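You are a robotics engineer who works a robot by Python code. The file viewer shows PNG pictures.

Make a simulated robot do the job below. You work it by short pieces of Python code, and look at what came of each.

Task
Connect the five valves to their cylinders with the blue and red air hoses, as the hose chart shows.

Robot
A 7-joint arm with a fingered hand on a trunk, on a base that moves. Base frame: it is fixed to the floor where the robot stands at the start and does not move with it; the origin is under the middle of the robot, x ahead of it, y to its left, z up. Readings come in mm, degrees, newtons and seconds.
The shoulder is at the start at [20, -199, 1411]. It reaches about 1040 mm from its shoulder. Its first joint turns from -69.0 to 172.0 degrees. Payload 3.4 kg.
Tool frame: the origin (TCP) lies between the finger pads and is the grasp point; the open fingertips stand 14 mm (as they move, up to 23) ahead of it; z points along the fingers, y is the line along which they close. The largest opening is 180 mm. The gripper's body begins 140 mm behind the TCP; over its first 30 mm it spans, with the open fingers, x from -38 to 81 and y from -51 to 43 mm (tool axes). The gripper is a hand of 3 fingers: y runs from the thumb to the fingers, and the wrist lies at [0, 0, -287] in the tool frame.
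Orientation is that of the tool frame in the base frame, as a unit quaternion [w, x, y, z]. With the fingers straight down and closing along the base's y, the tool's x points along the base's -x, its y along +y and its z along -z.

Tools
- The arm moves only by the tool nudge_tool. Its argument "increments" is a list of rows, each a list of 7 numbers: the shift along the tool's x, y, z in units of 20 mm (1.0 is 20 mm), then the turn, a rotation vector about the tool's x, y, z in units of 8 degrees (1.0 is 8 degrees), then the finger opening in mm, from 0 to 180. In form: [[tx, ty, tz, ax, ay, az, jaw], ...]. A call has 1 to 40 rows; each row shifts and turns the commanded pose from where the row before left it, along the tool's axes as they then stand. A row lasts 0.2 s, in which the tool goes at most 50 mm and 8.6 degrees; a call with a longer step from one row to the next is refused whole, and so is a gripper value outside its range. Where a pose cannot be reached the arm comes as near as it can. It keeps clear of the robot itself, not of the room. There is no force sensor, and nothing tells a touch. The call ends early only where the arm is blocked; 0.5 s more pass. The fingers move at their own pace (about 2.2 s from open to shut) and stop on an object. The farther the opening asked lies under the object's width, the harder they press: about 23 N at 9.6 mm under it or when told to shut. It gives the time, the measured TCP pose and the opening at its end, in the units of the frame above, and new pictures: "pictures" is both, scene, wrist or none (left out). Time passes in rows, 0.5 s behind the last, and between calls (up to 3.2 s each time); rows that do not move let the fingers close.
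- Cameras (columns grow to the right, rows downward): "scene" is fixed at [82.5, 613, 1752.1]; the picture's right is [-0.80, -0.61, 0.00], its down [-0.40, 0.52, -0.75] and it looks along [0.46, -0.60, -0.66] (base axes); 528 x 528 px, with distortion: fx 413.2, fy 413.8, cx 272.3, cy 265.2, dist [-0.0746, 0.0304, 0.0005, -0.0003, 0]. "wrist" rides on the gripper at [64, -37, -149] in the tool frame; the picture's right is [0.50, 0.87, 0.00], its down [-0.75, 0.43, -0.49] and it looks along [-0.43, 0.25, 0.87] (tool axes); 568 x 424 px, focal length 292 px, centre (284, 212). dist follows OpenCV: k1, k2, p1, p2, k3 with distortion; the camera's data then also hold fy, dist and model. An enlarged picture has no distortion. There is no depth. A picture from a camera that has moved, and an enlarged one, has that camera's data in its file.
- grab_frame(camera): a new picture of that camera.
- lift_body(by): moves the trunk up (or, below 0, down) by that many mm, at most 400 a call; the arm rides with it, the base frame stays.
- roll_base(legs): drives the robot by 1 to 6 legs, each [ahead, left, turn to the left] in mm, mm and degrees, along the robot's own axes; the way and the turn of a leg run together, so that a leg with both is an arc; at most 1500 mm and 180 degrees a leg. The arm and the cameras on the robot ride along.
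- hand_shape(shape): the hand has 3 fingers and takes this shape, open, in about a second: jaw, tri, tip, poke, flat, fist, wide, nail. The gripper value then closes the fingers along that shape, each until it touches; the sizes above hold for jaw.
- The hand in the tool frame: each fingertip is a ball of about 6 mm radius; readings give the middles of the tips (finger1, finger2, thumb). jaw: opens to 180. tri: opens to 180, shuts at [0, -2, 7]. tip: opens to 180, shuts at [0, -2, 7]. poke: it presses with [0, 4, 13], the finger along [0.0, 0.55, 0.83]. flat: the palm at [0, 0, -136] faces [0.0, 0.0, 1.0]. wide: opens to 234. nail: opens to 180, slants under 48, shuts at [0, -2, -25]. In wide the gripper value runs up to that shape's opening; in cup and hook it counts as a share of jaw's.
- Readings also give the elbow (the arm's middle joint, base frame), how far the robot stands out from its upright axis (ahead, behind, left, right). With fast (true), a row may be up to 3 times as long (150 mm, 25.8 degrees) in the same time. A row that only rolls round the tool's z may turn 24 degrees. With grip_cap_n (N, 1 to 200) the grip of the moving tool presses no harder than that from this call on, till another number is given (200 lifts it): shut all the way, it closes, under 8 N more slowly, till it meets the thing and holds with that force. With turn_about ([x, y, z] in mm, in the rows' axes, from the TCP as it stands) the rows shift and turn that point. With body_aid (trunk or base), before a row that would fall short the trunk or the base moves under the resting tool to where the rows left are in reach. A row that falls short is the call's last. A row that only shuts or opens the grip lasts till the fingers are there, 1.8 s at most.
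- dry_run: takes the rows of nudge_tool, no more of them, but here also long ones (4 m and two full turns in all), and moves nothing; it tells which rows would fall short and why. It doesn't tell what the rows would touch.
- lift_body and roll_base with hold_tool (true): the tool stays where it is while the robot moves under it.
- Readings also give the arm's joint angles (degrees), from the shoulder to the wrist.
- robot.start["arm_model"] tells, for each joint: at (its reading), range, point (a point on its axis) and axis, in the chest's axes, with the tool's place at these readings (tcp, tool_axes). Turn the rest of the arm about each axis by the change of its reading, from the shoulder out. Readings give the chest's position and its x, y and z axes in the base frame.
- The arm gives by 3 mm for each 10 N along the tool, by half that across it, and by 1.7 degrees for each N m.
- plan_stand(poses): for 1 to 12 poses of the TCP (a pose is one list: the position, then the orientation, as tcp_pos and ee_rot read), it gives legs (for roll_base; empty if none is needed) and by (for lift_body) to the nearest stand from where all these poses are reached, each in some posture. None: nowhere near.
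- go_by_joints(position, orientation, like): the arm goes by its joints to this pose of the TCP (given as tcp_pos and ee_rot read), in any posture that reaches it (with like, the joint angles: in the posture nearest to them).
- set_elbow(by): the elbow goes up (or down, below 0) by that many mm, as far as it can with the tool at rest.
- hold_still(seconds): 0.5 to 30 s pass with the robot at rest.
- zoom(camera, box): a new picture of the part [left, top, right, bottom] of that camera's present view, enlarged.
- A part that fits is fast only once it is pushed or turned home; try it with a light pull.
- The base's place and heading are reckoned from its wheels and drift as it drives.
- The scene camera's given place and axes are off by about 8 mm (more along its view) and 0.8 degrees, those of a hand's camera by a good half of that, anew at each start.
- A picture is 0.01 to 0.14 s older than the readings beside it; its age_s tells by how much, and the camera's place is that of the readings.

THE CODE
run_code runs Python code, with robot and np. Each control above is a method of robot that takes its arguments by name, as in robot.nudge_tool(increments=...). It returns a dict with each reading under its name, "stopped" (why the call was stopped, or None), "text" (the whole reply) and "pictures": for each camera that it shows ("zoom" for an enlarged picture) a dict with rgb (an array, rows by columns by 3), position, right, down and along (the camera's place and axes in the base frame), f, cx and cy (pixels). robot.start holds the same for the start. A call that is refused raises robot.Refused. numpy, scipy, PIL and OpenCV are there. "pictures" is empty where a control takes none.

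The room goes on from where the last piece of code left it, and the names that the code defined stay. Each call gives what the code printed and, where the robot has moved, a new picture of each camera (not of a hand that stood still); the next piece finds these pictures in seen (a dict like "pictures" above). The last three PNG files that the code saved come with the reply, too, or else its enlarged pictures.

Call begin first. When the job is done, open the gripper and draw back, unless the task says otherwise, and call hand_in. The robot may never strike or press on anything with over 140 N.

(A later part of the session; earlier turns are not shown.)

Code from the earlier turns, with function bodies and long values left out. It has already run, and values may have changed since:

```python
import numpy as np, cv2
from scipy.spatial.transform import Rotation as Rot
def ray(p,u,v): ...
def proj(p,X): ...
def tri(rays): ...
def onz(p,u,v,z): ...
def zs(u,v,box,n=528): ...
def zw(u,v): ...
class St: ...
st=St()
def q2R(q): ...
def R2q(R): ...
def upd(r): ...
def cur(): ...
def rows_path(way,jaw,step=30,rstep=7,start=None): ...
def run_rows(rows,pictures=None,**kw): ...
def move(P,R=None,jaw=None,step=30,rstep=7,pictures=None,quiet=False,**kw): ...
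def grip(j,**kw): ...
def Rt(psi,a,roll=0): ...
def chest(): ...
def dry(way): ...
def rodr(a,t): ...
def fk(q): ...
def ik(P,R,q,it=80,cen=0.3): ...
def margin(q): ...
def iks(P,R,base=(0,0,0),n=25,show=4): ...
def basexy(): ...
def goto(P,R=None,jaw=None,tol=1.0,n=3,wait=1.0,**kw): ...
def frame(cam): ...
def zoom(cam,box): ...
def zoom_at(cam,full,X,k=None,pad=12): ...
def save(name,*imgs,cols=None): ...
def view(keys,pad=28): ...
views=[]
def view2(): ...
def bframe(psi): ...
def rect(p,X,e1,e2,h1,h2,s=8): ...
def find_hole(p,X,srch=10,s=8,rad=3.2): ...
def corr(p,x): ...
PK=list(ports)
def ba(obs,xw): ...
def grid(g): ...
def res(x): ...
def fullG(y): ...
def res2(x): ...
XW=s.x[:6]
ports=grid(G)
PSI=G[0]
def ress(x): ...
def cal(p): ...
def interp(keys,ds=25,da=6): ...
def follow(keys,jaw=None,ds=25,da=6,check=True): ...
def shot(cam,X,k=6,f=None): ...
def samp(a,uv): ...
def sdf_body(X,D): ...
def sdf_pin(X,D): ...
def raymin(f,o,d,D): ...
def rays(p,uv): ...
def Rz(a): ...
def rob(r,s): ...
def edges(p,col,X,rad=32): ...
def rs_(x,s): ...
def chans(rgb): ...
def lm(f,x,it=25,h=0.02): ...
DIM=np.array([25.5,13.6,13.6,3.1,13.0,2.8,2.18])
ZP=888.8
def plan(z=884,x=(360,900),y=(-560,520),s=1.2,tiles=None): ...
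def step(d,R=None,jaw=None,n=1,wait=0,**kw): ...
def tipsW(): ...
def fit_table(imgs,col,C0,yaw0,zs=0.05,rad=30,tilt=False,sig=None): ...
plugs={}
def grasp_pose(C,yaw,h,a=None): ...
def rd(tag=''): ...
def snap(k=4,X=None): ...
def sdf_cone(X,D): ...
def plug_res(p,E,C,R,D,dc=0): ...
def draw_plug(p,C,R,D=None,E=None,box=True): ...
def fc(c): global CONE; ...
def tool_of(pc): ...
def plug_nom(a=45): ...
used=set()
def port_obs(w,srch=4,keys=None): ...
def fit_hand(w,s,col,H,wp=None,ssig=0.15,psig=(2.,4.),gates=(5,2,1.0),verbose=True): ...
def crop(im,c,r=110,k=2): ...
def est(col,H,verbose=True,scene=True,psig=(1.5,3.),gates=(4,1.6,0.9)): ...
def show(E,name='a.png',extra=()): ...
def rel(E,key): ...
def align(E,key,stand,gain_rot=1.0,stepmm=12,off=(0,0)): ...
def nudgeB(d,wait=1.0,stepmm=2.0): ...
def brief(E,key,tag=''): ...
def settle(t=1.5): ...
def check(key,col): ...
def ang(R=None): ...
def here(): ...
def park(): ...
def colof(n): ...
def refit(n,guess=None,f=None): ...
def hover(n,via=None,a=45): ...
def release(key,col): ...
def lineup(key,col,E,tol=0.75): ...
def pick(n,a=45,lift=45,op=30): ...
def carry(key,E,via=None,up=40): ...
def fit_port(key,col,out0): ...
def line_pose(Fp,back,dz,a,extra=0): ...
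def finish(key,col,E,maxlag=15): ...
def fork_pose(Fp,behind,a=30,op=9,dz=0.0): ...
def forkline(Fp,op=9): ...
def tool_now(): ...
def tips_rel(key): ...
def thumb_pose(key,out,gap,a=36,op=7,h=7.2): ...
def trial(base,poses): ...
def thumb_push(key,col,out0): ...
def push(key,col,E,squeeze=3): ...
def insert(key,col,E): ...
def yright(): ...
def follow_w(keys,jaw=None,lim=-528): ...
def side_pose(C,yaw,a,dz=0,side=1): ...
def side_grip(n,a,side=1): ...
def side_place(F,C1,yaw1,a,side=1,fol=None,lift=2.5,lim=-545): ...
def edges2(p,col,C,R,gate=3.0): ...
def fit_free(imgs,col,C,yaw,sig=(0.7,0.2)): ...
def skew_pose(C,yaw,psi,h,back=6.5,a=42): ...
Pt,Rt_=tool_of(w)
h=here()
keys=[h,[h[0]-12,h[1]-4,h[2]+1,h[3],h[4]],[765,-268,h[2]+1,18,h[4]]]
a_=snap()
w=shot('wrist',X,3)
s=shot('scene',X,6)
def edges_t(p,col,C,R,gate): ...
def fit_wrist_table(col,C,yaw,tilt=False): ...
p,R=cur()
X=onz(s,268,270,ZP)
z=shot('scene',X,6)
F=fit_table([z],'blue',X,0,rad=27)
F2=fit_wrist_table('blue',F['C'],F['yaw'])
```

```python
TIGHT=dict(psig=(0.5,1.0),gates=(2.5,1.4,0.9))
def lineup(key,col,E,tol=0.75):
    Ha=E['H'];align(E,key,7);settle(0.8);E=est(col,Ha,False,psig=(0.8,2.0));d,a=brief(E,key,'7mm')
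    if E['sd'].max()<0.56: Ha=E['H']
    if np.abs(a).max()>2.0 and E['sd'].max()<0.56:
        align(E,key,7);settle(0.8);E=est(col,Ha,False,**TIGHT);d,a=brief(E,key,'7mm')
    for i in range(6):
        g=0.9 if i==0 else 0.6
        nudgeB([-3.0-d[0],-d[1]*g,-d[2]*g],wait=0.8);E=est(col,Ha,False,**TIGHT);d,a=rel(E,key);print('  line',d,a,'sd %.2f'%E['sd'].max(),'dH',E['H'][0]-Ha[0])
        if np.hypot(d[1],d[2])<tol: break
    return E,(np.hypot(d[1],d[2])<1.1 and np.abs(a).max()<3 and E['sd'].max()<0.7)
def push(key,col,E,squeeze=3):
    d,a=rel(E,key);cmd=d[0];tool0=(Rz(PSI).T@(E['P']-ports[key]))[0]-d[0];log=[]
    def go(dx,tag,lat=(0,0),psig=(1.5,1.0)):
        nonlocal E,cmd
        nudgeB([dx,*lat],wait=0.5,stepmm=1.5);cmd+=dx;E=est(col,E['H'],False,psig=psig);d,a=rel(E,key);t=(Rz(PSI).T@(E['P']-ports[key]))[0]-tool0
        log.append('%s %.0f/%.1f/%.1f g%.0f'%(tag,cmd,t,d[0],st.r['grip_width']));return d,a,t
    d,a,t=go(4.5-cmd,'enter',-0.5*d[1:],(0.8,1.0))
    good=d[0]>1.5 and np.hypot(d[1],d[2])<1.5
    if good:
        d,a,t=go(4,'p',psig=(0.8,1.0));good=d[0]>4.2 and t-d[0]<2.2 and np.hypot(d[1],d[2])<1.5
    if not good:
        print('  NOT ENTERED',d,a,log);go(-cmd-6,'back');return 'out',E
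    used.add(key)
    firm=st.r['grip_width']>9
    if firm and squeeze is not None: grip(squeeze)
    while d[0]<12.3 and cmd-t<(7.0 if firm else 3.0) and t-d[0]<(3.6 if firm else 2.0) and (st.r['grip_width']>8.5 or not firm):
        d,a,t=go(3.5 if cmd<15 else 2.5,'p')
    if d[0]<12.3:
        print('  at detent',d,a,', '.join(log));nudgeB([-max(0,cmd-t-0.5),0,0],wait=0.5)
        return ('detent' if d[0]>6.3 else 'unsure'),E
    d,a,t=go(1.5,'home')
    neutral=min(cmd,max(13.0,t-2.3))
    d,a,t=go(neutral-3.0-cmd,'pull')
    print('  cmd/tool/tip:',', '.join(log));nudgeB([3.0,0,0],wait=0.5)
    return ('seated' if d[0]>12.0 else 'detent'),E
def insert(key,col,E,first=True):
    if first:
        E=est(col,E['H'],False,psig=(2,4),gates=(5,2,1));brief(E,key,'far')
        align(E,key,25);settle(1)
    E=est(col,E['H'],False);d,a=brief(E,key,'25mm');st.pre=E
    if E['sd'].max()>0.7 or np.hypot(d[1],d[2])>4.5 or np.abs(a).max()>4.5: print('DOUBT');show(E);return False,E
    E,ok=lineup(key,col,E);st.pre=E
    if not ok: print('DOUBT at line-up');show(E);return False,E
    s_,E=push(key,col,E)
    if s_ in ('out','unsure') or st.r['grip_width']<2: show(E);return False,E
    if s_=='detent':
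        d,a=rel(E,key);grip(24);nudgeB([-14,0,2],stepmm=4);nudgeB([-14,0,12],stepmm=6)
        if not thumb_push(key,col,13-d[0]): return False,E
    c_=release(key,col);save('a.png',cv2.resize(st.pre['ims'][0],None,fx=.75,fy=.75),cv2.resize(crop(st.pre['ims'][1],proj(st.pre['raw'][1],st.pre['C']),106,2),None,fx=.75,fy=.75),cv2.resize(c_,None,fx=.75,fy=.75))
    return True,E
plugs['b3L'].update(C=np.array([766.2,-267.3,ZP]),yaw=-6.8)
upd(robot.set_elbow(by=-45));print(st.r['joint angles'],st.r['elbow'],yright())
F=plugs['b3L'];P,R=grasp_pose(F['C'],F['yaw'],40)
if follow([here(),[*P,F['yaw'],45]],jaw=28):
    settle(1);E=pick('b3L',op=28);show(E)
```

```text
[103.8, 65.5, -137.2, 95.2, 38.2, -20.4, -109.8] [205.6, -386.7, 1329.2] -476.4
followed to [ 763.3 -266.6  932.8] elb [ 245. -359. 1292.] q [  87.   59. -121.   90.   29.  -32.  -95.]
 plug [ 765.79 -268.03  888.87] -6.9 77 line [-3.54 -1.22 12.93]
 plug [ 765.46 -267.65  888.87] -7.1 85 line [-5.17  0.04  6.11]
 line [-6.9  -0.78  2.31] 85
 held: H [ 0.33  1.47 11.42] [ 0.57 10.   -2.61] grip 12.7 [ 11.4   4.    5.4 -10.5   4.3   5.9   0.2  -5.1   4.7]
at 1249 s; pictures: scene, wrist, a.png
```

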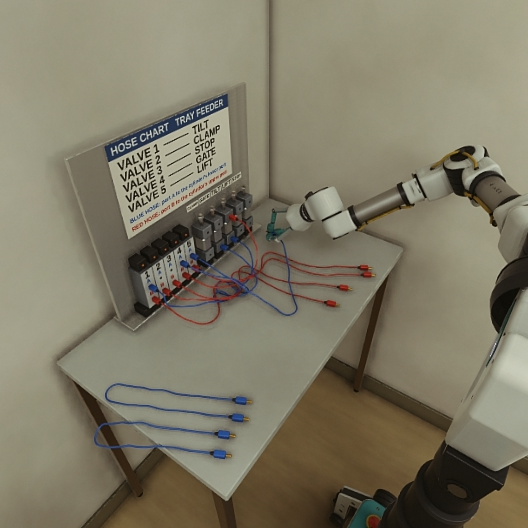

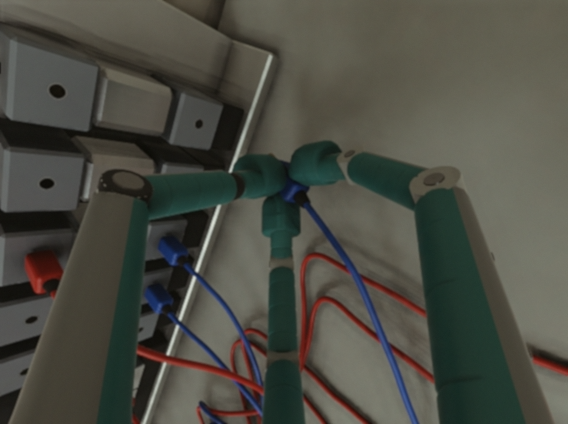

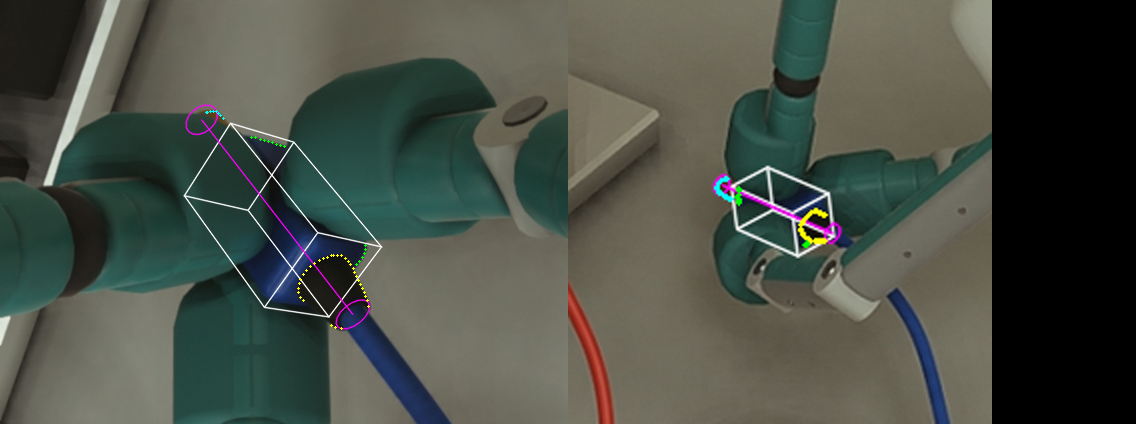

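```python
T=ports['L4']+Rz(PSI)@np.array([-80,0,30])
if follow([here(),[765,-250,975,PSI,38],[*T,PSI,35]]):
    settle(1.2);okk,E=insert('L4','blue',E);print(okk)
```

```text
followed to [ 775.1 -217.   972. ] elb [ 231. -365. 1275.] q [  76.   61. -109.   90.    7.  -25.  -89.]
far tip [-45.1    1.25  23.25] ang [-2.71 -0.71] | H [ 0.05  2.27 12.72] [-0.16 10.98 -2.68] | tool [-79.99   2.5   32.68] sd 0.40 np 3 grip 12.0
25mm tip [-26.02  -1.07  -0.91] ang [0.23 0.08] | H [ 0.02  2.33 12.68] [-0.01 10.97 -2.59] | tool [-60.97  -1.55   8.07] sd 0.39 np 2 grip 12.3
7mm tip [-5.96 -1.5  -1.63] ang [-0.9  -1.77] | H [ 0.22  2.33 12.27] [-0.04 12.55 -3.26] | tool [-40.53  -1.25   7.99] sd 0.58 np 1 grip 11.4
  line [-4.04  0.58  0.72] [-0.02 -1.59] sd 0.42 dH [-0.13  0.22  0.01]
  line [-2.38 -0.39 -0.53] [-0.39 -1.16] sd 0.48 dH [-0.07  0.12 -0.06]
  cmd/tool/tip: enter 4/2.9/2.5 g13, p 8/6.8/6.2 g11, p 12/9.1/7.4 g12, p 16/10.5/8.4 g11, p 18/11.5/9.0 g11, p 20/15.1/13.0 g12, home 22/15.3/13.0 g12, pull 10/13.5/13.0 g11
check L4 out by 0.23 +-0.30 [ 0.    0.   -1.23  0.08  0.13] [11, 0, 30]
True
at 1278 s; pictures: scene, wrist, a.png
```

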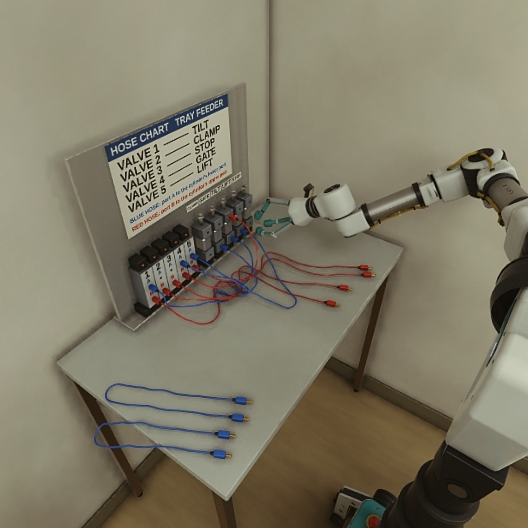

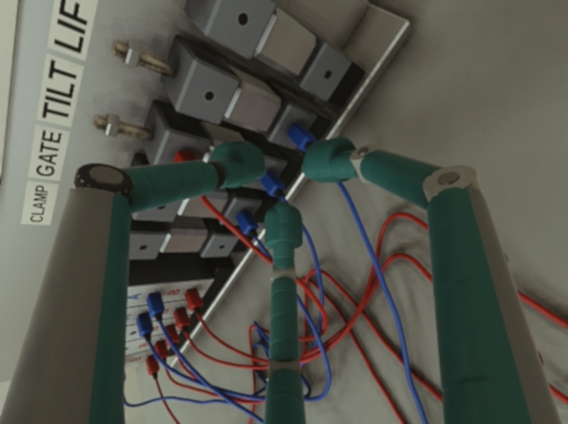

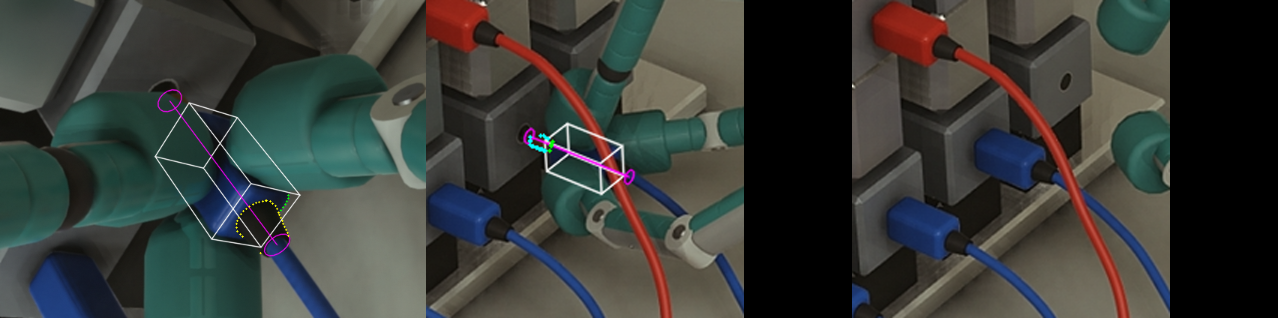

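```python
step([-30,0,60],n=3);park()
for n in ('b2R','b2L','b1R','b1L'): refit(n)
b=basexy();print(b)
ql=[84,-4,-110,60,125,-103,44]
for dz in (0,-100,-200):
    trial(tuple(np.round(b+[0,0,dz])),[(n,*grasp_pose(plugs[n]['C'],plugs[n]['yaw'],7),ql) for n in ('b2R','b2L','b1R','b1L')])
save('a.png',plan(s=1.0,y=(-450,520)))
```

```text
followed to [ 720.8   40.8 1219.2] elb [ 312. -288. 1416.] q [ 108.   44. -112.  120.   39.  -65.  -90.]
b2R [460.87 245.41 888.8 ] -150.3 249 249 moved [0.58 0.55 0.  ]
b2L [438.44 282.95 888.8 ] -150.2 254 254 moved [ 0.1  0.  -0. ]
b1R [435.85 331.9  888.8 ] -149.7 265 265 moved [-0.01  0.02 -0.  ]
b1L [413.16 369.74 888.81] -149.9 272 272 moved [-0.13  0.01  0.  ]
[ -0.5 151.5 -73.5]
(np.float64(-0.0), np.float64(152.0), np.float64(-74.0)) b2R e29 m0 q6 -115 ey 130 | b2L e49 m0 q6 -115 ey 113 | b1R e142 m0 q6 -115 ey 126 | b1L e177 m0 q6 -115 ey 132
(np.float64(-0.0), np.float64(152.0), np.float64(-174.0)) b2R e39 m0 q6 -115 ey 129 | b2L e73 m0 q6 -115 ey 131 | b1R e228 m0 q6 -115 ey 132 | b1L e156 m0 q6 -115 ey 132
(np.float64(-0.0), np.float64(152.0), np.float64(-274.0)) b2R e58 m0 q6 -115 ey 114 | b2L e66 m0 q6 -115 ey 130 | b1R e171 m0 q6 -115 ey 132 | b1L e191 m0 q6 -115 ey 131
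at 1283 s; pictures: scene, wrist, a.png
```

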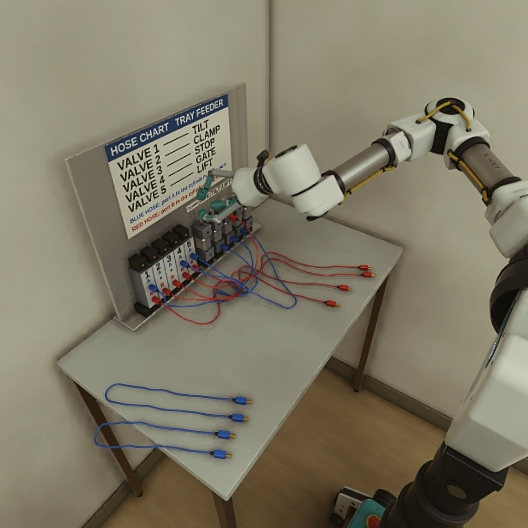

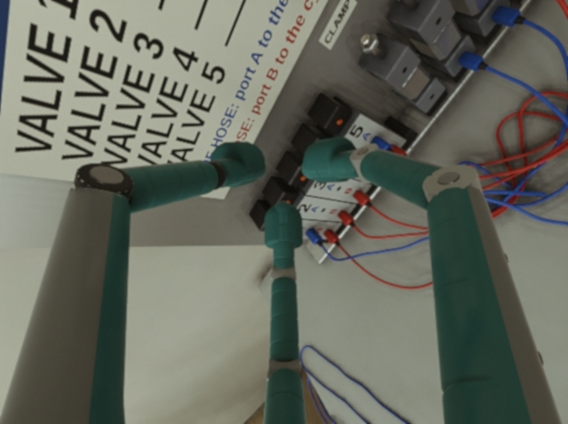

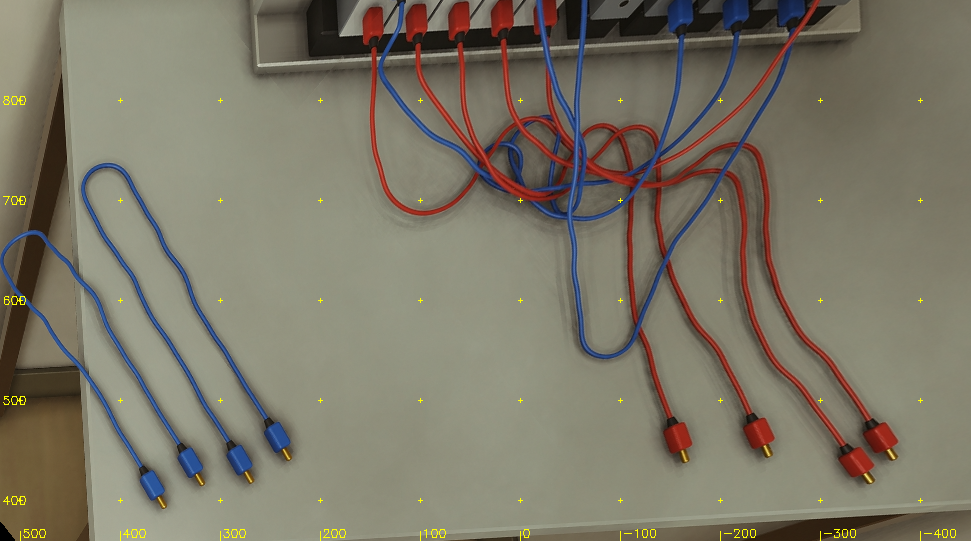

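```python
for x_ in (440,500):
    for y_ in (60,120,180,230):
        row=[]
        for yaw in (-180,-165,-150,-135,-120,-90):
            P,R=grasp_pose([x_,y_],yaw,7);q,e,pts=ik(P-b,R,[84,5,-110,65,115,-103,44+(-yaw-160)*0.9],it=40,cen=0.15)
            row.append('%d: %s'%(yaw,'m%2.0f'%margin(q) if e<1 else ' --'))
        print(x_,y_,' | '.join(row))
for n in ('b2R','b1L'):
    P,R=side_pose(plugs[n]['C'],plugs[n]['yaw'],87);q,e,pts=ik(P-b,R,[90,10,-110,90,90,-85,-30],it=50,cen=0.1);print(n,np.round(q),e)
```

```text
440 60 -180: m13 | -165: m11 | -150: m10 | -135: m10 | -120: m12 | -90: m15
440 120 -180: m13 | -165: m10 | -150: m 8 | -135: m 8 | -120: m 9 | -90: m12
440 180 -180: m12 | -165: m 8 | -150: m 5 | -135: m 4 | -120: m 5 | -90: m 9
440 230 -180: m11 | -165: m 4 | -150: m 0 | -135:  -- | -120: m 1 | -90: m 3
500 60 -180: m 6 | -165: m 4 | -150: m 4 | -135: m 6 | -120: m 8 | -90: m13
500 120 -180: m 4 | -165:  -- | -150:  -- | -135: m 2 | -120: m 5 | -90: m11
500 180 -180:  -- | -165:  -- | -150:  -- | -135:  -- | -120: m 0 | -90: m 7
500 230 -180:  -- | -165:  -- | -150:  -- | -135:  -- | -120:  -- | -90:  --
b2R [  81.   11. -104.  106.   75.  -80.  -22.] 2.9355920419252036e-13
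b1L [  79.   -6. -103.   95.   77.  -82.  -16.] 8.565527612383209e-13
at 1283 s; pictures: none, as the robot has not moved
```

```python
def slide(n,C1,yaw1,a=87,via=None):
    F=plugs[n];P,R=side_pose(F['C'],F['yaw'],a,45)
    keys=[here()]+(via if via is not None else [[580,P[1]*0.7,1080,-40,70]])+[[*P,F['yaw']+90,a]]
    if not follow(keys,jaw=36): return None
    settle(0.8);F=side_grip(n,a);side_place(F,C1,yaw1,a)
    follow([here(),[C1[0]+20,C1[1]-60,1000,-100,75]]);settle(0.6)
    s=shot('scene',np.array([*C1,ZP]),6);best=None
    for y0 in (yaw1,yaw1+20,yaw1+40):
        F=fit_table([s],colof(n),C1,y0,rad=30)
        if best is None or F['inl']>best['inl']: best=F
    print(n,'now',best['C'],'%.1f'%best['yaw'],best['inl'],best['n']);plugs[n]=best
    save('a.png',crop(draw_plug(s,best['C'],best['R'],E=best['E'][0]),proj(s,best['C']),200,1));return best
F=slide('b2R',(442,115),-165)
```

```text
followed to [457.7 249.3 942.5] elb [ 401.  -93. 1301.] q [  86.   12. -102.  110.   80.  -82.  -21.]
 plug [461.28 244.38 888.55] -149.9 107 [ 0.61 -4.51 33.07]
 plug [461.04 243.5  888.69] -149.9 110 [ 1.3  -3.43 17.92]
 plug [462.09 242.35 888.62] -149.0 94 [ 1.02 -5.73  6.58]
closed tcp [459.  244.2 896.4] grip 20.4 tips [  5.9   5.7   4.6  -6.3   6.3   5.4   0.2 -16.2   6.7]
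  tip heights [9.69 8.84 8.85]
moved tcp [438.5 117.9 899.7] grip 19.1 tips [  9.9   7.5   6.3 -11.6   7.3   5.5  -0.2 -15.4   6.3]
followed to [ 459.6   55.7 1000.6] elb [ 369. -217. 1347.] q [  94.   31. -102.  120.   89.  -94.   10.]
b2R now [443.82 116.85 888.8 ] -156.6 229 229
at 1313 s; pictures: scene, wrist, a.png
```

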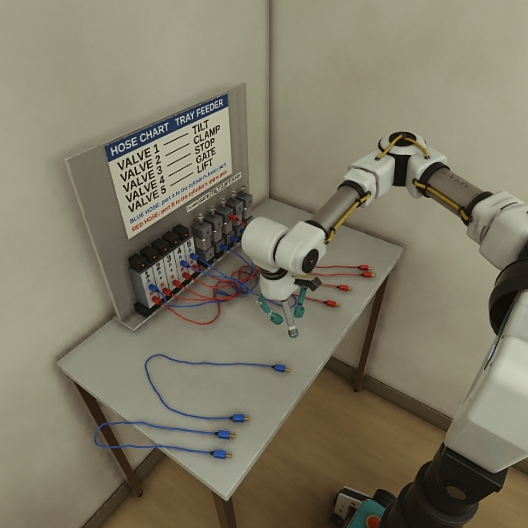

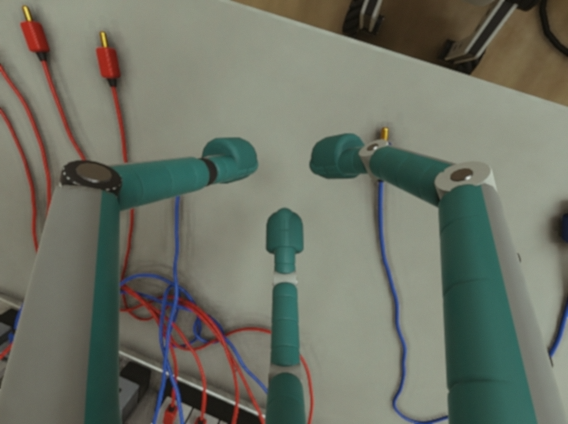

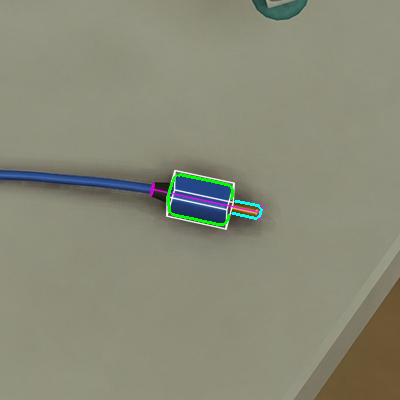

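```python
if hover('b2R',via=[]):
    E=pick('b2R')
    if carry('A3',E,via=[[550,100,1030,-90,55],[670,100,1050,-25,45]],up=30):
        okk,E=insert('A3','blue',E);print(okk)
```

```text
followed to [450.5 117.6 931.3] elb [ 405.  -50. 1277.] q [  84.    6. -106.   67.  118. -107.   40.]
 plug [443.5  115.15 888.8 ] -156.4 81 line [-7.75 -0.3  15.41]
 plug [445.49 114.23 888.74] -156.5 103 line [-3.54 -0.41  4.92]
 line [-4.74  0.57  2.43] 92
 held: H [-0.34  2.11 11.15] [ 0.94 10.5   2.15] grip 13.1 [ 10.4   5.5   6.3 -10.9   4.8   6.4   0.1  -5.2   3.4]
followed to [ 759.1   98.1 1019.4] elb [ 374. -208. 1339.] q [  93.   29. -125.  101.   19.  -56.  -71.]
far tip [-41.95   4.14  17.87] ang [ 1.5  -3.99] | H [-0.86  2.92 12.9 ] [-0.06 12.89  1.66] | tool [-76.34   2.58  29.62] sd 0.50 np 1 grip 13.3
25mm tip [-26.21  -0.33  -1.01] ang [-0.22 -0.77] | H [-1.03  3.1  13.38] [-0.4  13.53  1.42] | tool [-61.64  -0.95   9.09] sd 0.48 np 1 grip 12.7
7mm tip [-4.82 -0.45 -0.21] ang [0.25 0.44] | H [-1.04  3.07 13.47] [-0.23 13.24  1.36] | tool [-40.51  -1.4    9.22] sd 0.65 np 0 grip 12.7
  line [-3.34 -0.16  0.36] [0.04 0.05] sd 0.40 dH [ 0.08  0.01 -0.11]
  cmd/tool/tip: enter 4/3.2/3.0 g13, p 8/6.9/6.3 g13, p 12/9.5/7.5 g13, p 16/10.5/8.5 g13, p 18/14.4/12.7 g13, home 20/15.2/13.0 g13, pull 10/12.8/13.1 g13
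check A3 out by 0.13 +-0.16 [-0.17  0.13 -3.55  0.08  1.07] [111, 0, 40]
True
at 1366 s; pictures: scene, wrist, a.png
```

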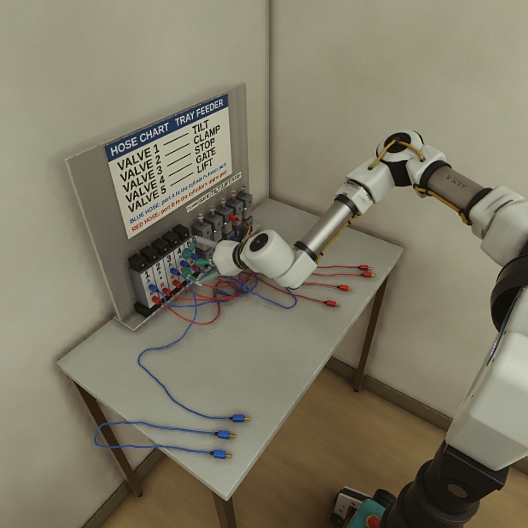

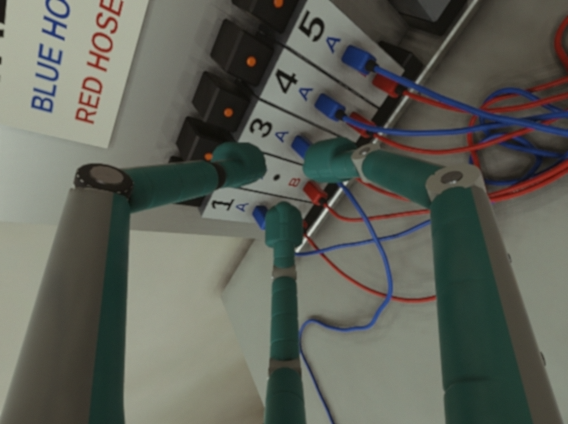

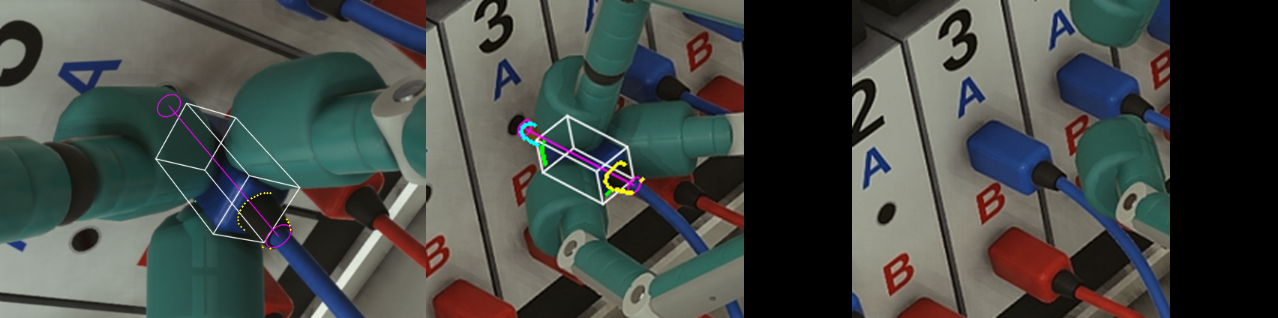

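```python
step([-30,0,50],n=3);refit('b2L');refit('b1R')
F=slide('b2L',(442,115),-165)
```

```text
b2L [436.26 282.73 888.8 ] -142.3 248 248 moved [-2.18 -0.22 -0.  ]
b1R [435.85 331.9  888.8 ] -149.7 265 265 moved [-0. -0. -0.]
followed to [437.6 288.3 943.2] elb [ 403.  -63. 1287.] q [  83.    7. -100.  108.   78.  -84.  -25.]
 plug [436.78 280.74 888.43] -141.9 106 [ 1.87 -6.55 30.24]
 plug [437.18 280.35 888.5 ] -141.8 109 [-0.72 -3.8  17.2 ]
 plug [437.34 281.06 888.53] -144.9 115 [-1.14 -5.92  8.89]
closed tcp [433.3 284.  894.2] grip 20.1 tips [ 11.8   5.5   5.7 -12.3   5.7   6.5  -0.5 -13.6   6.6]
  tip heights [6.44 5.57 6.54]
moved tcp [441.  117.6 901.5] grip 17.8 tips [ 12.8   8.1   7.8 -12.2   7.4   6.6   0.8 -15.8   7.5]
followed to [462.2  55.6 999.9] elb [ 368. -217. 1334.] q [  90.   32. -100.  120.   88.  -97.    9.]
b2L now [446.1  119.36 888.8 ] -167.5 217 217
at 1397 s; pictures: scene, wrist, a.png
```

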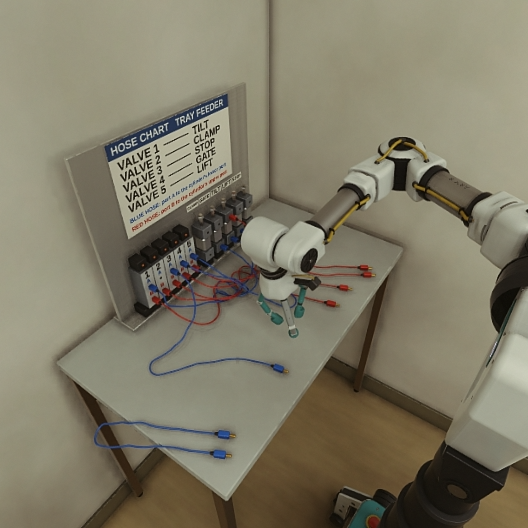

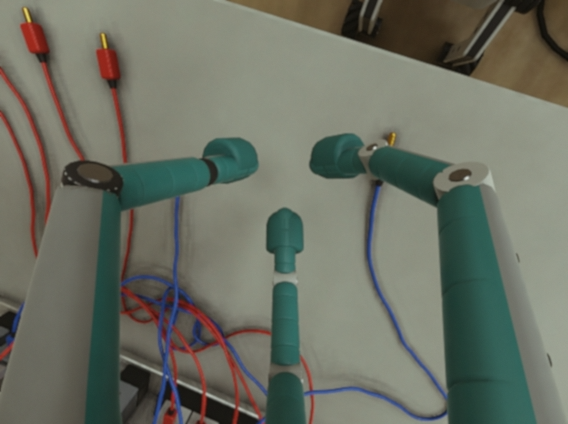

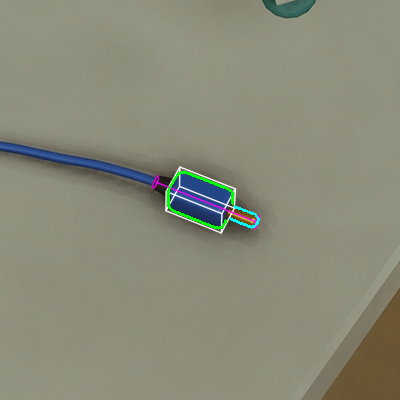

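```python
if hover('b2L',via=[]):
    E=pick('b2L')
    if carry('L5',E,via=[[570,40,1030,-90,55],[690,-170,1050,-25,45],[745,-265,1030,0,37]],up=36):
        E=est('blue',E['H'],False,psig=(2,4),gates=(5,2,1));brief(E,'L5','far');print(yright())
        save('a.png',E['ims'][0],shot('scene',np.array([720,-150,920.]),3))
```

```text
followed to [450.8 118.5 932. ] elb [ 400.  -74. 1272.] q [  81.    9. -102.   67.  119. -105.   47.]
 plug [446.91 117.69 888.7 ] -167.4 92 line [-6.14  0.06 12.19]
 plug [447.2  117.89 888.81] -167.5 102 line [-4.21 -0.33  8.57]
 line [-6.95  0.67  1.21] 80
 held: H [ 0.21  1.72 11.29] [0.42 9.22 2.63] grip 12.4 [ 11.    4.2   5.6 -10.1   3.8   6.1   0.2  -4.    4.2]
followed to [ 781.1 -269.   974. ] elb [ 227. -369. 1296.] q [  81.   62. -116.   84.    8.  -17.  -87.]
far tip [-41.68   1.95  25.75] ang [-0.29  0.94] | H [-0.69  2.71 13.97] [-0.46  8.4   0.15] | tool [-77.2    1.48  35.67] sd 0.43 np 2 grip 12.6
-456.4
at 1427 s; pictures: scene, wrist, a.png
```

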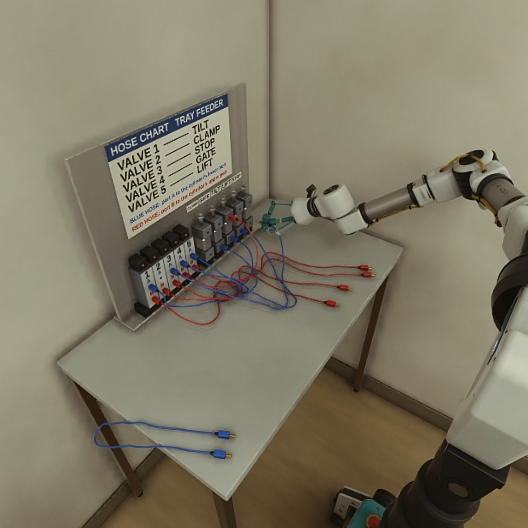

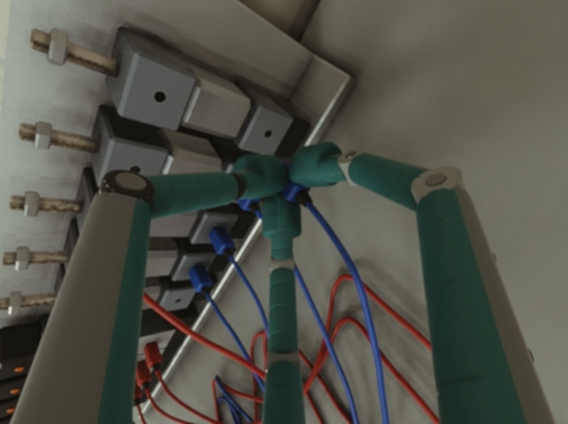

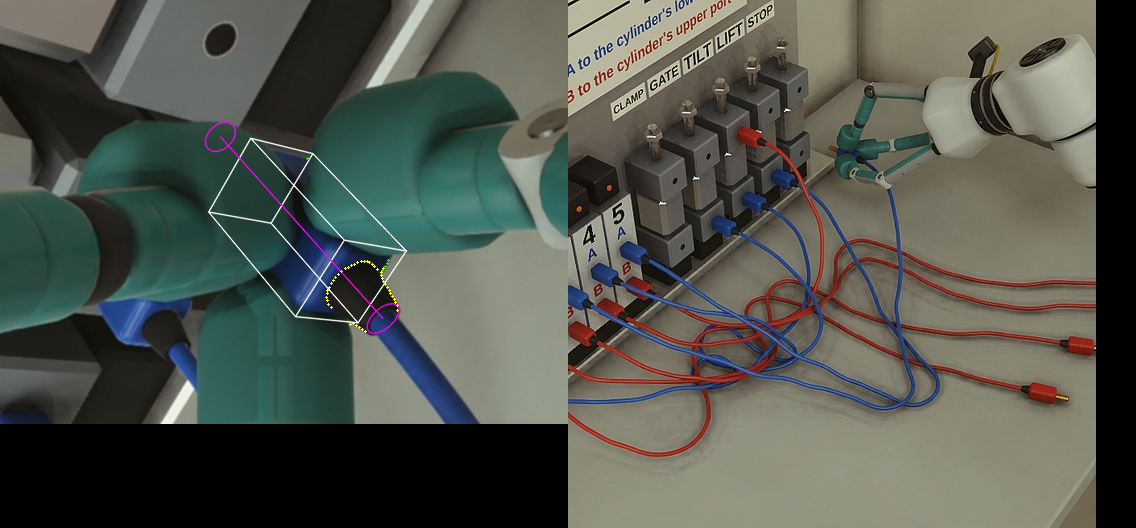

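```python
okk,E=insert('L5','blue',E);print(okk)
```

```text
far tip [-41.68   1.75  25.48] ang [-0.55  0.72] | H [-0.65  2.83 14.17] [-0.46  8.63 -0.12] | tool [-77.3    1.43  35.71] sd 0.44 np 2 grip 12.6
25mm tip [-23.03  -0.86  -0.32] ang [ 0.27 -0.59] | H [-0.27  2.79 13.33] [-0.55  9.1  -0.06] | tool [-57.83  -1.33  10.11] sd 0.39 np 1 grip 12.5
7mm tip [-7.38  0.55 -0.39] ang [0.27 0.37] | H [-0.57  2.98 14.25] [-0.73  8.95 -0.01] | tool [-42.95  -0.21  10.17] sd 0.48 np 1 grip 12.5
  line [-3.58 -1.71  0.97] [0.13 0.39] sd 0.40 dH [-0.13  0.03  0.26]
  line [-2.8  -0.53  0.98] [ 0.01 -0.21] sd 0.37 dH [-0.17  0.22  0.47]
  line [-2.29 -0.18  0.03] [-0.1  -0.03] sd 0.39 dH [ 0.16 -0.03 -0.26]
  cmd/tool/tip: enter 4/3.1/2.9 g12, p 8/7.8/7.0 g13, p 12/8.5/7.0 g13, p 16/10.7/8.6 g13, p 18/11.4/8.9 g12, p 20/15.6/13.2 g12, home 22/15.6/13.0 g13, pull 10/12.6/12.9 g12
check L5 out by -0.28 +-0.23 [-0.07  0.08  5.35 -0.02  0.56] [64, 0, 37]
True
at 1456 s; pictures: scene, wrist, a.png
```

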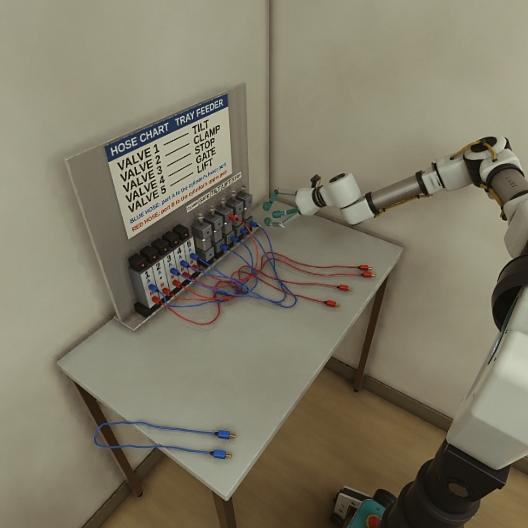

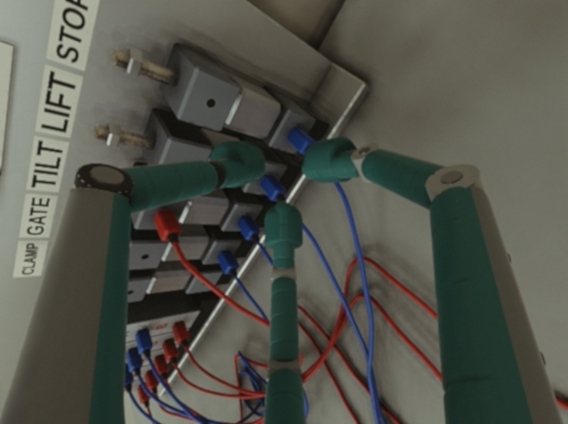

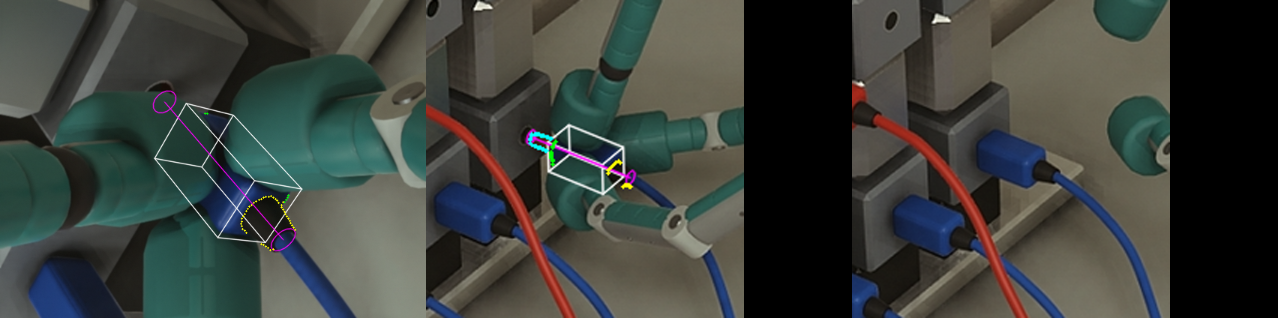

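```python
step([-30,0,60],n=3);follow([here(),[700,-60,1100,0,45]]);refit('b1R')
F=slide('b1R',(442,125),-165);refit('b1L');
```

```text
followed to [ 698.6  -59.5 1101.5] elb [ 269. -334. 1384.] q [ 103.   54. -119.  119.   39.  -58.  -93.]
b1R [435.85 331.9  888.8 ] -149.7 263 263 moved [-0.    0.01 -0.  ]
followed to [434.6 334.  941.4] elb [ 405.  -13. 1300.] q [  86.   -0. -102.  101.   82.  -82.  -17.]
 plug [435.22 329.8  888.6 ] -149.1 106 [-0.42 -3.39 31.7 ]
 plug [436.49 329.19 888.58] -149.1 108 [ 1.22 -5.86 17.69]
 plug [436.79 328.   888.61] -145.0 120 [ 1.   -5.21  7.8 ]
closed tcp [433.1 332.5 895.7] grip 17.9 tips [ 12.1   5.9   6.8 -10.1   6.4   7.1   0.  -16.4   7.1]
  tip heights [6.85 6.45 7.65]
moved tcp [442.4 129.5 897.9] grip 17.4 tips [ 13.1   8.3   7.4 -14.7   8.3   7.3   0.7 -15.2   6.7]
followed to [459.6  64.5 999.3] elb [ 373. -206. 1361.] q [  93.   29. -104.  119.   89.  -93.   10.]
b1R now [446.26 127.14 888.8 ] -153.7 234 234
b1L [412.06 370.18 888.8 ] -144.1 275 275 moved [-1.1   0.44 -0.  ]
at 1492 s; pictures: scene, wrist, a.png
```

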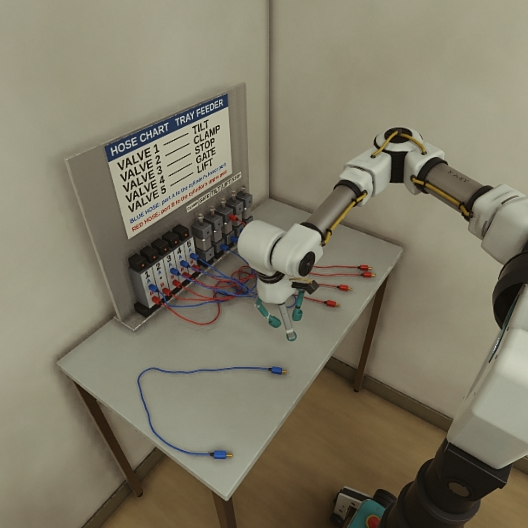

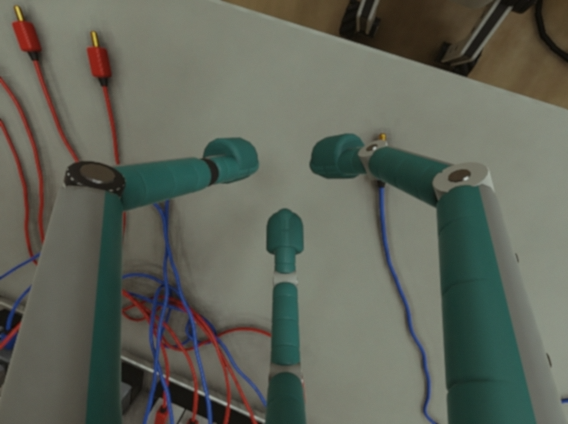

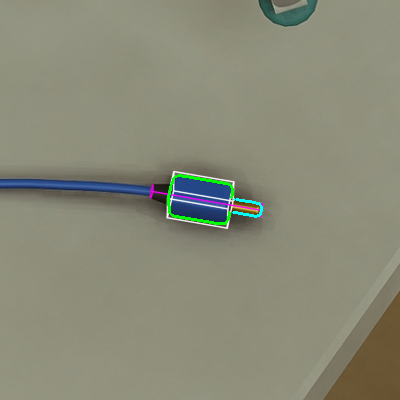

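```python
def refine_view(v):
    c=corr(v['p'],XW);po=[]
    for k in v['keys']:
        uv=proj(c,ports[k])
        if 12<uv[0]<556 and 12<uv[1]<412:
            Y,sc=find_hole(c,ports[k],srch=4)
            if sc>0.9: po.append((k,proj(c,Y)))
    def f(x):
        q=corr(c,x);X=np.array([ports[k] for k,_ in po]);d=(X-q['position'])@q['along']
        return np.r_[((proj(q,X)-np.array([u for _,u in po]))*d[:,None]/q['f']).ravel()/0.05,x[:3]/0.7,x[3:]/0.08]
    return corr(c,lm(f,np.zeros(6))[0])
cv_=refine_view(views[4]);n_,l_,u_=bframe(PSI);MK={};tm=[]
for i in range(1,6):
    for nm,dz,h in (('d',40,11),('a',18,7.5)):
        X=ports['A%d'%i]+u_*dz;T=rect(cv_,X,-l_,-u_,h,h,6)
        if ((T[...,0]==255)&(T[...,1]==0)).any(): continue
        MK['m%s%d'%(nm,i)]=(X,cv2.cvtColor(T,cv2.COLOR_RGB2GRAY).astype(np.float32),h);tm.append(cv2.resize(T,(90,90)))
def find_mark(p,k,srch=4):
    X,T,h=MK[k];im=rect(p,X,-l_,-u_,h+srch,h+srch,6)
    m=cv2.matchTemplate(cv2.cvtColor(im,cv2.COLOR_RGB2GRAY).astype(np.float32),T,cv2.TM_CCOEFF_NORMED);j,i=np.unravel_index(np.argmax(m),m.shape);sc=m[j,i]
    if not(0<j<m.shape[0]-1 and 0<i<m.shape[1]-1): return None,0
    di=0.5*(m[j,i-1]-m[j,i+1])/(m[j,i-1]-2*sc+m[j,i+1]);dj=0.5*(m[j-1,i]-m[j+1,i])/(m[j-1,i]-2*sc+m[j+1,i])
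    return X-l_*((i+di)/6-srch)-u_*((j+dj)/6-srch),float(sc)
HOLES=list(PK)
def port_obs(w,srch=4,keys=None):
    out=[]
    for k in HOLES+list(MK):
        if k in used: continue
        uv=proj(w,ports[k])
        if not(12<uv[0]<w['rgb'].shape[1]-12 and 12<uv[1]<w['rgb'].shape[0]-12) or (ports[k]-w['position'])@w['along']<50: continue
        Y,sc=find_mark(w,k,srch) if k in MK else find_hole(w,ports[k],srch=srch)
        if sc>(0.93 if k in MK else 0.9): out.append((k,proj(w,Y)))
    return out
for k in MK: ports[k]=MK[k][0]
c2=refine_view(views[1]);print([(k,np.round(find_mark(c2,k)[0]-ports[k],2).tolist() if find_mark(c2,k)[1]>0.9 else None) for k in MK])
if hover('b1R',via=[]):
    E=pick('b1R')
    if carry('A2',E,via=[[550,120,1030,-90,55],[670,135,1050,-25,45]],up=30):
        okk,E=insert('A2','blue',E);print(okk)
```

```text
[('md1', [-0.01, 0.2, 0.0]), ('ma1', [-0.01, 0.2, 0.01]), ('md2', [-0.01, 0.21, 0.01]), ('ma2', [-0.01, 0.2, 0.01]), ('md3', [-0.01, 0.23, 0.01]), ('ma3', [-0.01, 0.2, 0.0]), ('md4', [-0.01, 0.22, 0.01]), ('ma4', [-0.01, 0.19, 0.01]), ('md5', None), ('ma5', [-0.01, 0.17, 0.01])]
followed to [454.7 129.2 933.9] elb [ 403.  -29. 1281.] q [  83.    2. -107.   65.  117. -108.   37.]
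 plug [444.86 125.23 888.79] -153.4 79 line [-5.01  0.09 13.73]
 plug [446.   125.77 888.86] -153.6 101 line [-4.59 -0.69  5.96]
 line [-5.59 -0.16  1.3 ] 78
 held: H [ 0.32  2.3  10.4 ] [0.39 6.42 2.52] grip 11.2 [ 10.3   4.9   6.9 -11.1   4.3   7.   -0.1  -5.4   4.7]
followed to [ 759.2  135.6 1020.7] elb [ 385. -178. 1344.] q [  95.   24. -126.  100.   21.  -58.  -68.]
far tip [-40.16   0.83  21.76] ang [0.95 3.56] | H [-0.92  2.83 13.28] [-0.32  5.74  0.82] | tool [-74.99  -0.58  30.2 ] sd 0.49 np 5 grip 11.0
25mm tip [-24.41   0.03  -0.84] ang [-0.31 -0.23] | H [-0.84  3.25 13.75] [-0.17  5.63  0.63] | tool [-58.7   -0.53  10.53] sd 0.47 np 5 grip 11.6
7mm tip [-8.84  0.22  0.93] ang [-0.18 -0.03] | H [-0.87  3.43 13.63] [-0.    5.74  0.23] | tool [-42.98  -0.54  12.22] sd 0.49 np 2 grip 11.1
  line [-1.62 -0.19 -0.75] [-0.57 -0.28] sd 0.41 dH [-0.07 -0.2  -0.15]
  line [-2.07 -0.86 -0.51] [-0.28 -0.81] sd 0.42 dH [-0.19  0.04 -0.13]
  line [-3.26  0.03  0.22] [-0.04 -0.43] sd 0.42 dH [-0.07  0.01  0.  ]
  cmd/tool/tip: enter 4/3.4/3.0 g11, p 8/7.2/6.2 g11, p 12/9.3/7.3 g10, p 16/10.8/8.1 g10, p 18/11.5/8.6 g10, p 20/15.8/12.7 g9, home 22/16.3/12.7 g9, pull 11/13.5/12.8 g9
check A2 out by 0.07 +-0.16 [ 0.17 -0.11 -1.57 -0.73 -0.18] [111, 0, 38]
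True
at 1552 s; pictures: scene, wrist, a.png
```

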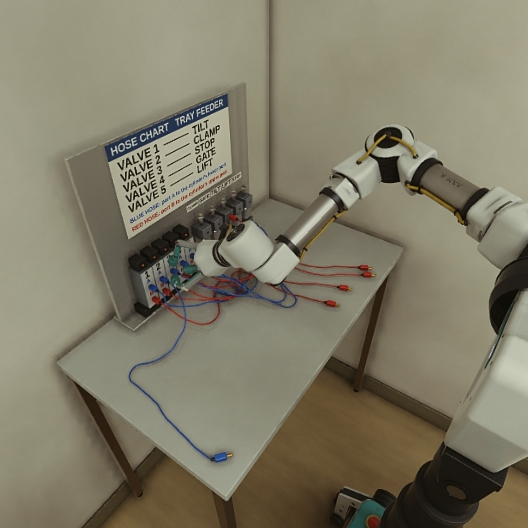

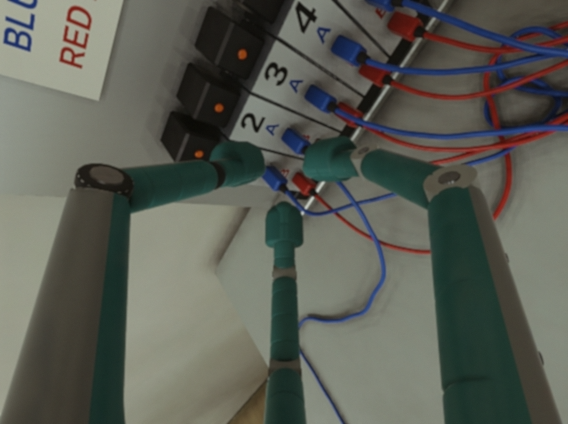

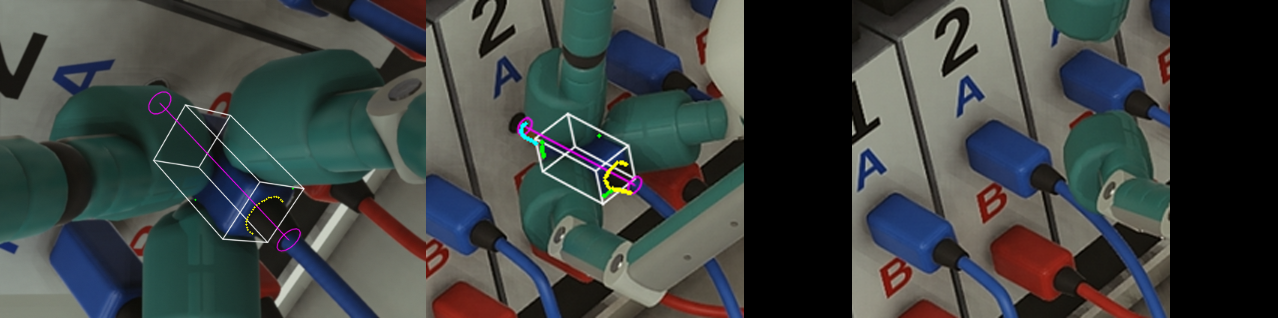

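```python
step([-30,0,50],n=3);F=refit('b1L',(408,374,-130))
if F['inl']>150: F=slide('b1L',(442,120),-165)
```

```text
b1L [407.35 373.65 888.8 ] -127.2 273 331 moved [-4.72  3.47 -0.  ]
followed to [401.9 374.9 943.7] elb [ 399.   22. 1300.] q [  86.   -5. -102.  101.   82.  -82.  -35.]
 plug [407.72 372.28 888.7 ] -126.8 104 [ 2.98 -3.   31.23]
 plug [408.46 372.92 888.65] -126.8 108 [-0.37 -2.17 17.29]
 plug [407.65 370.74 888.66] -125.9 119 [-0.09 -5.95  8.9 ]
closed tcp [403.8 373.7 895.9] grip 17.8 tips [ 10.3   7.2   6.5 -11.7   7.7   5.7   0.2 -15.4   7.9]
  tip heights [7.18 8.07 7.01]
moved tcp [440.5 121.4 899.6] grip 17.2 tips [ 13.    8.    6.6 -11.7   8.    7.2   0.5 -17.    7.5]
followed to [ 462.5   62.6 1001.2] elb [ 372. -206. 1357.] q [  95.   30. -104.  119.   91.  -93.    9.]
b1L now [437.62 121.26 888.8 ] -153.6 234 234
at 1585 s; pictures: scene, wrist, a.png
```

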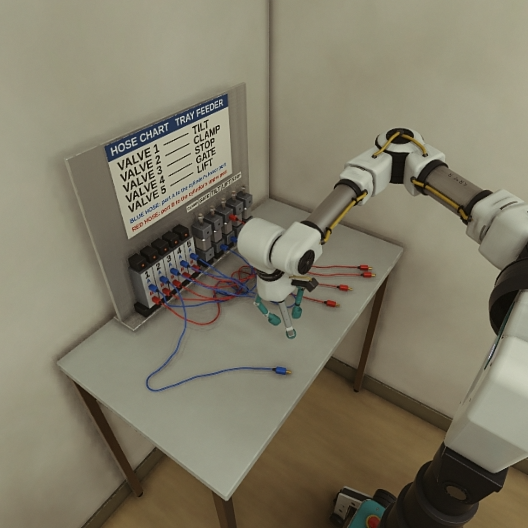

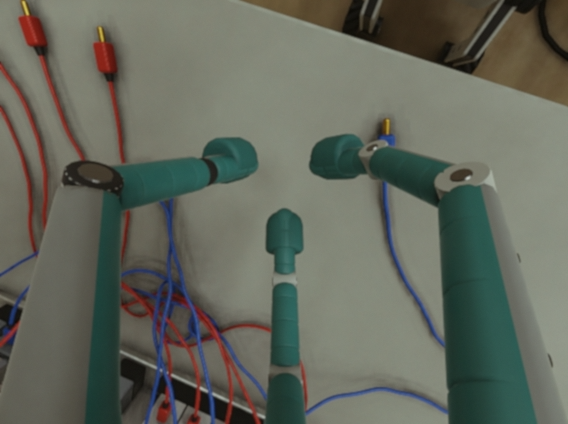

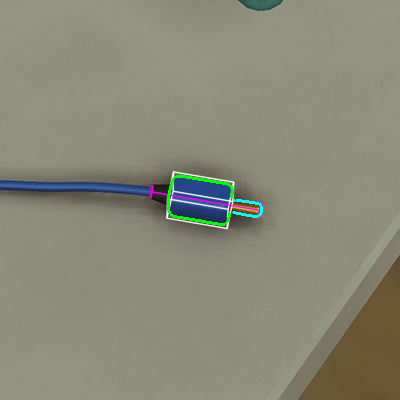

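```python
if hover('b1L',via=[]):
    E=pick('b1L')
    if carry('L1',E,via=[[560,70,1030,-90,55],[680,-40,1050,-25,45],[745,-63,1030,0,38]],up=45):
        E=est('blue',E['H'],False,psig=(2,4),gates=(5,2,1));brief(E,'L1','far')
        save('a.png',E['ims'][0],shot('scene',np.array([770,-30,950.]),5))
```

```text
followed to [442.  123.1 933.7] elb [ 406.  -42. 1289.] q [  84.    4. -109.   69.  118. -106.   39.]
 plug [437.6  119.5  888.86] -153.4 83 line [-7.9   0.19 12.42]
 plug [438.55 118.92 888.72] -153.5 95 line [-3.88  0.81  6.55]
 line [-5.43  0.39  0.81] 62
 held: H [-0.57  1.62 11.42] [0.63 6.23 1.88] grip 13.8 [  8.6   3.2   6.3 -11.2   4.4   6.1   0.2  -3.8   3.8]
followed to [769.8 -61.4 985.7] elb [ 303. -310. 1306.] q [  88.   48. -123.   99.   10.  -42.  -78.]
far tip [-41.53   2.72  36.49] ang [1.36 0.67] | H [-1.32  2.82 13.91] [-1.    8.31  1.08] | tool [-76.86   0.68  46.65] sd 0.40 np 2 grip 13.3
at 1615 s; pictures: scene, wrist, a.png
```

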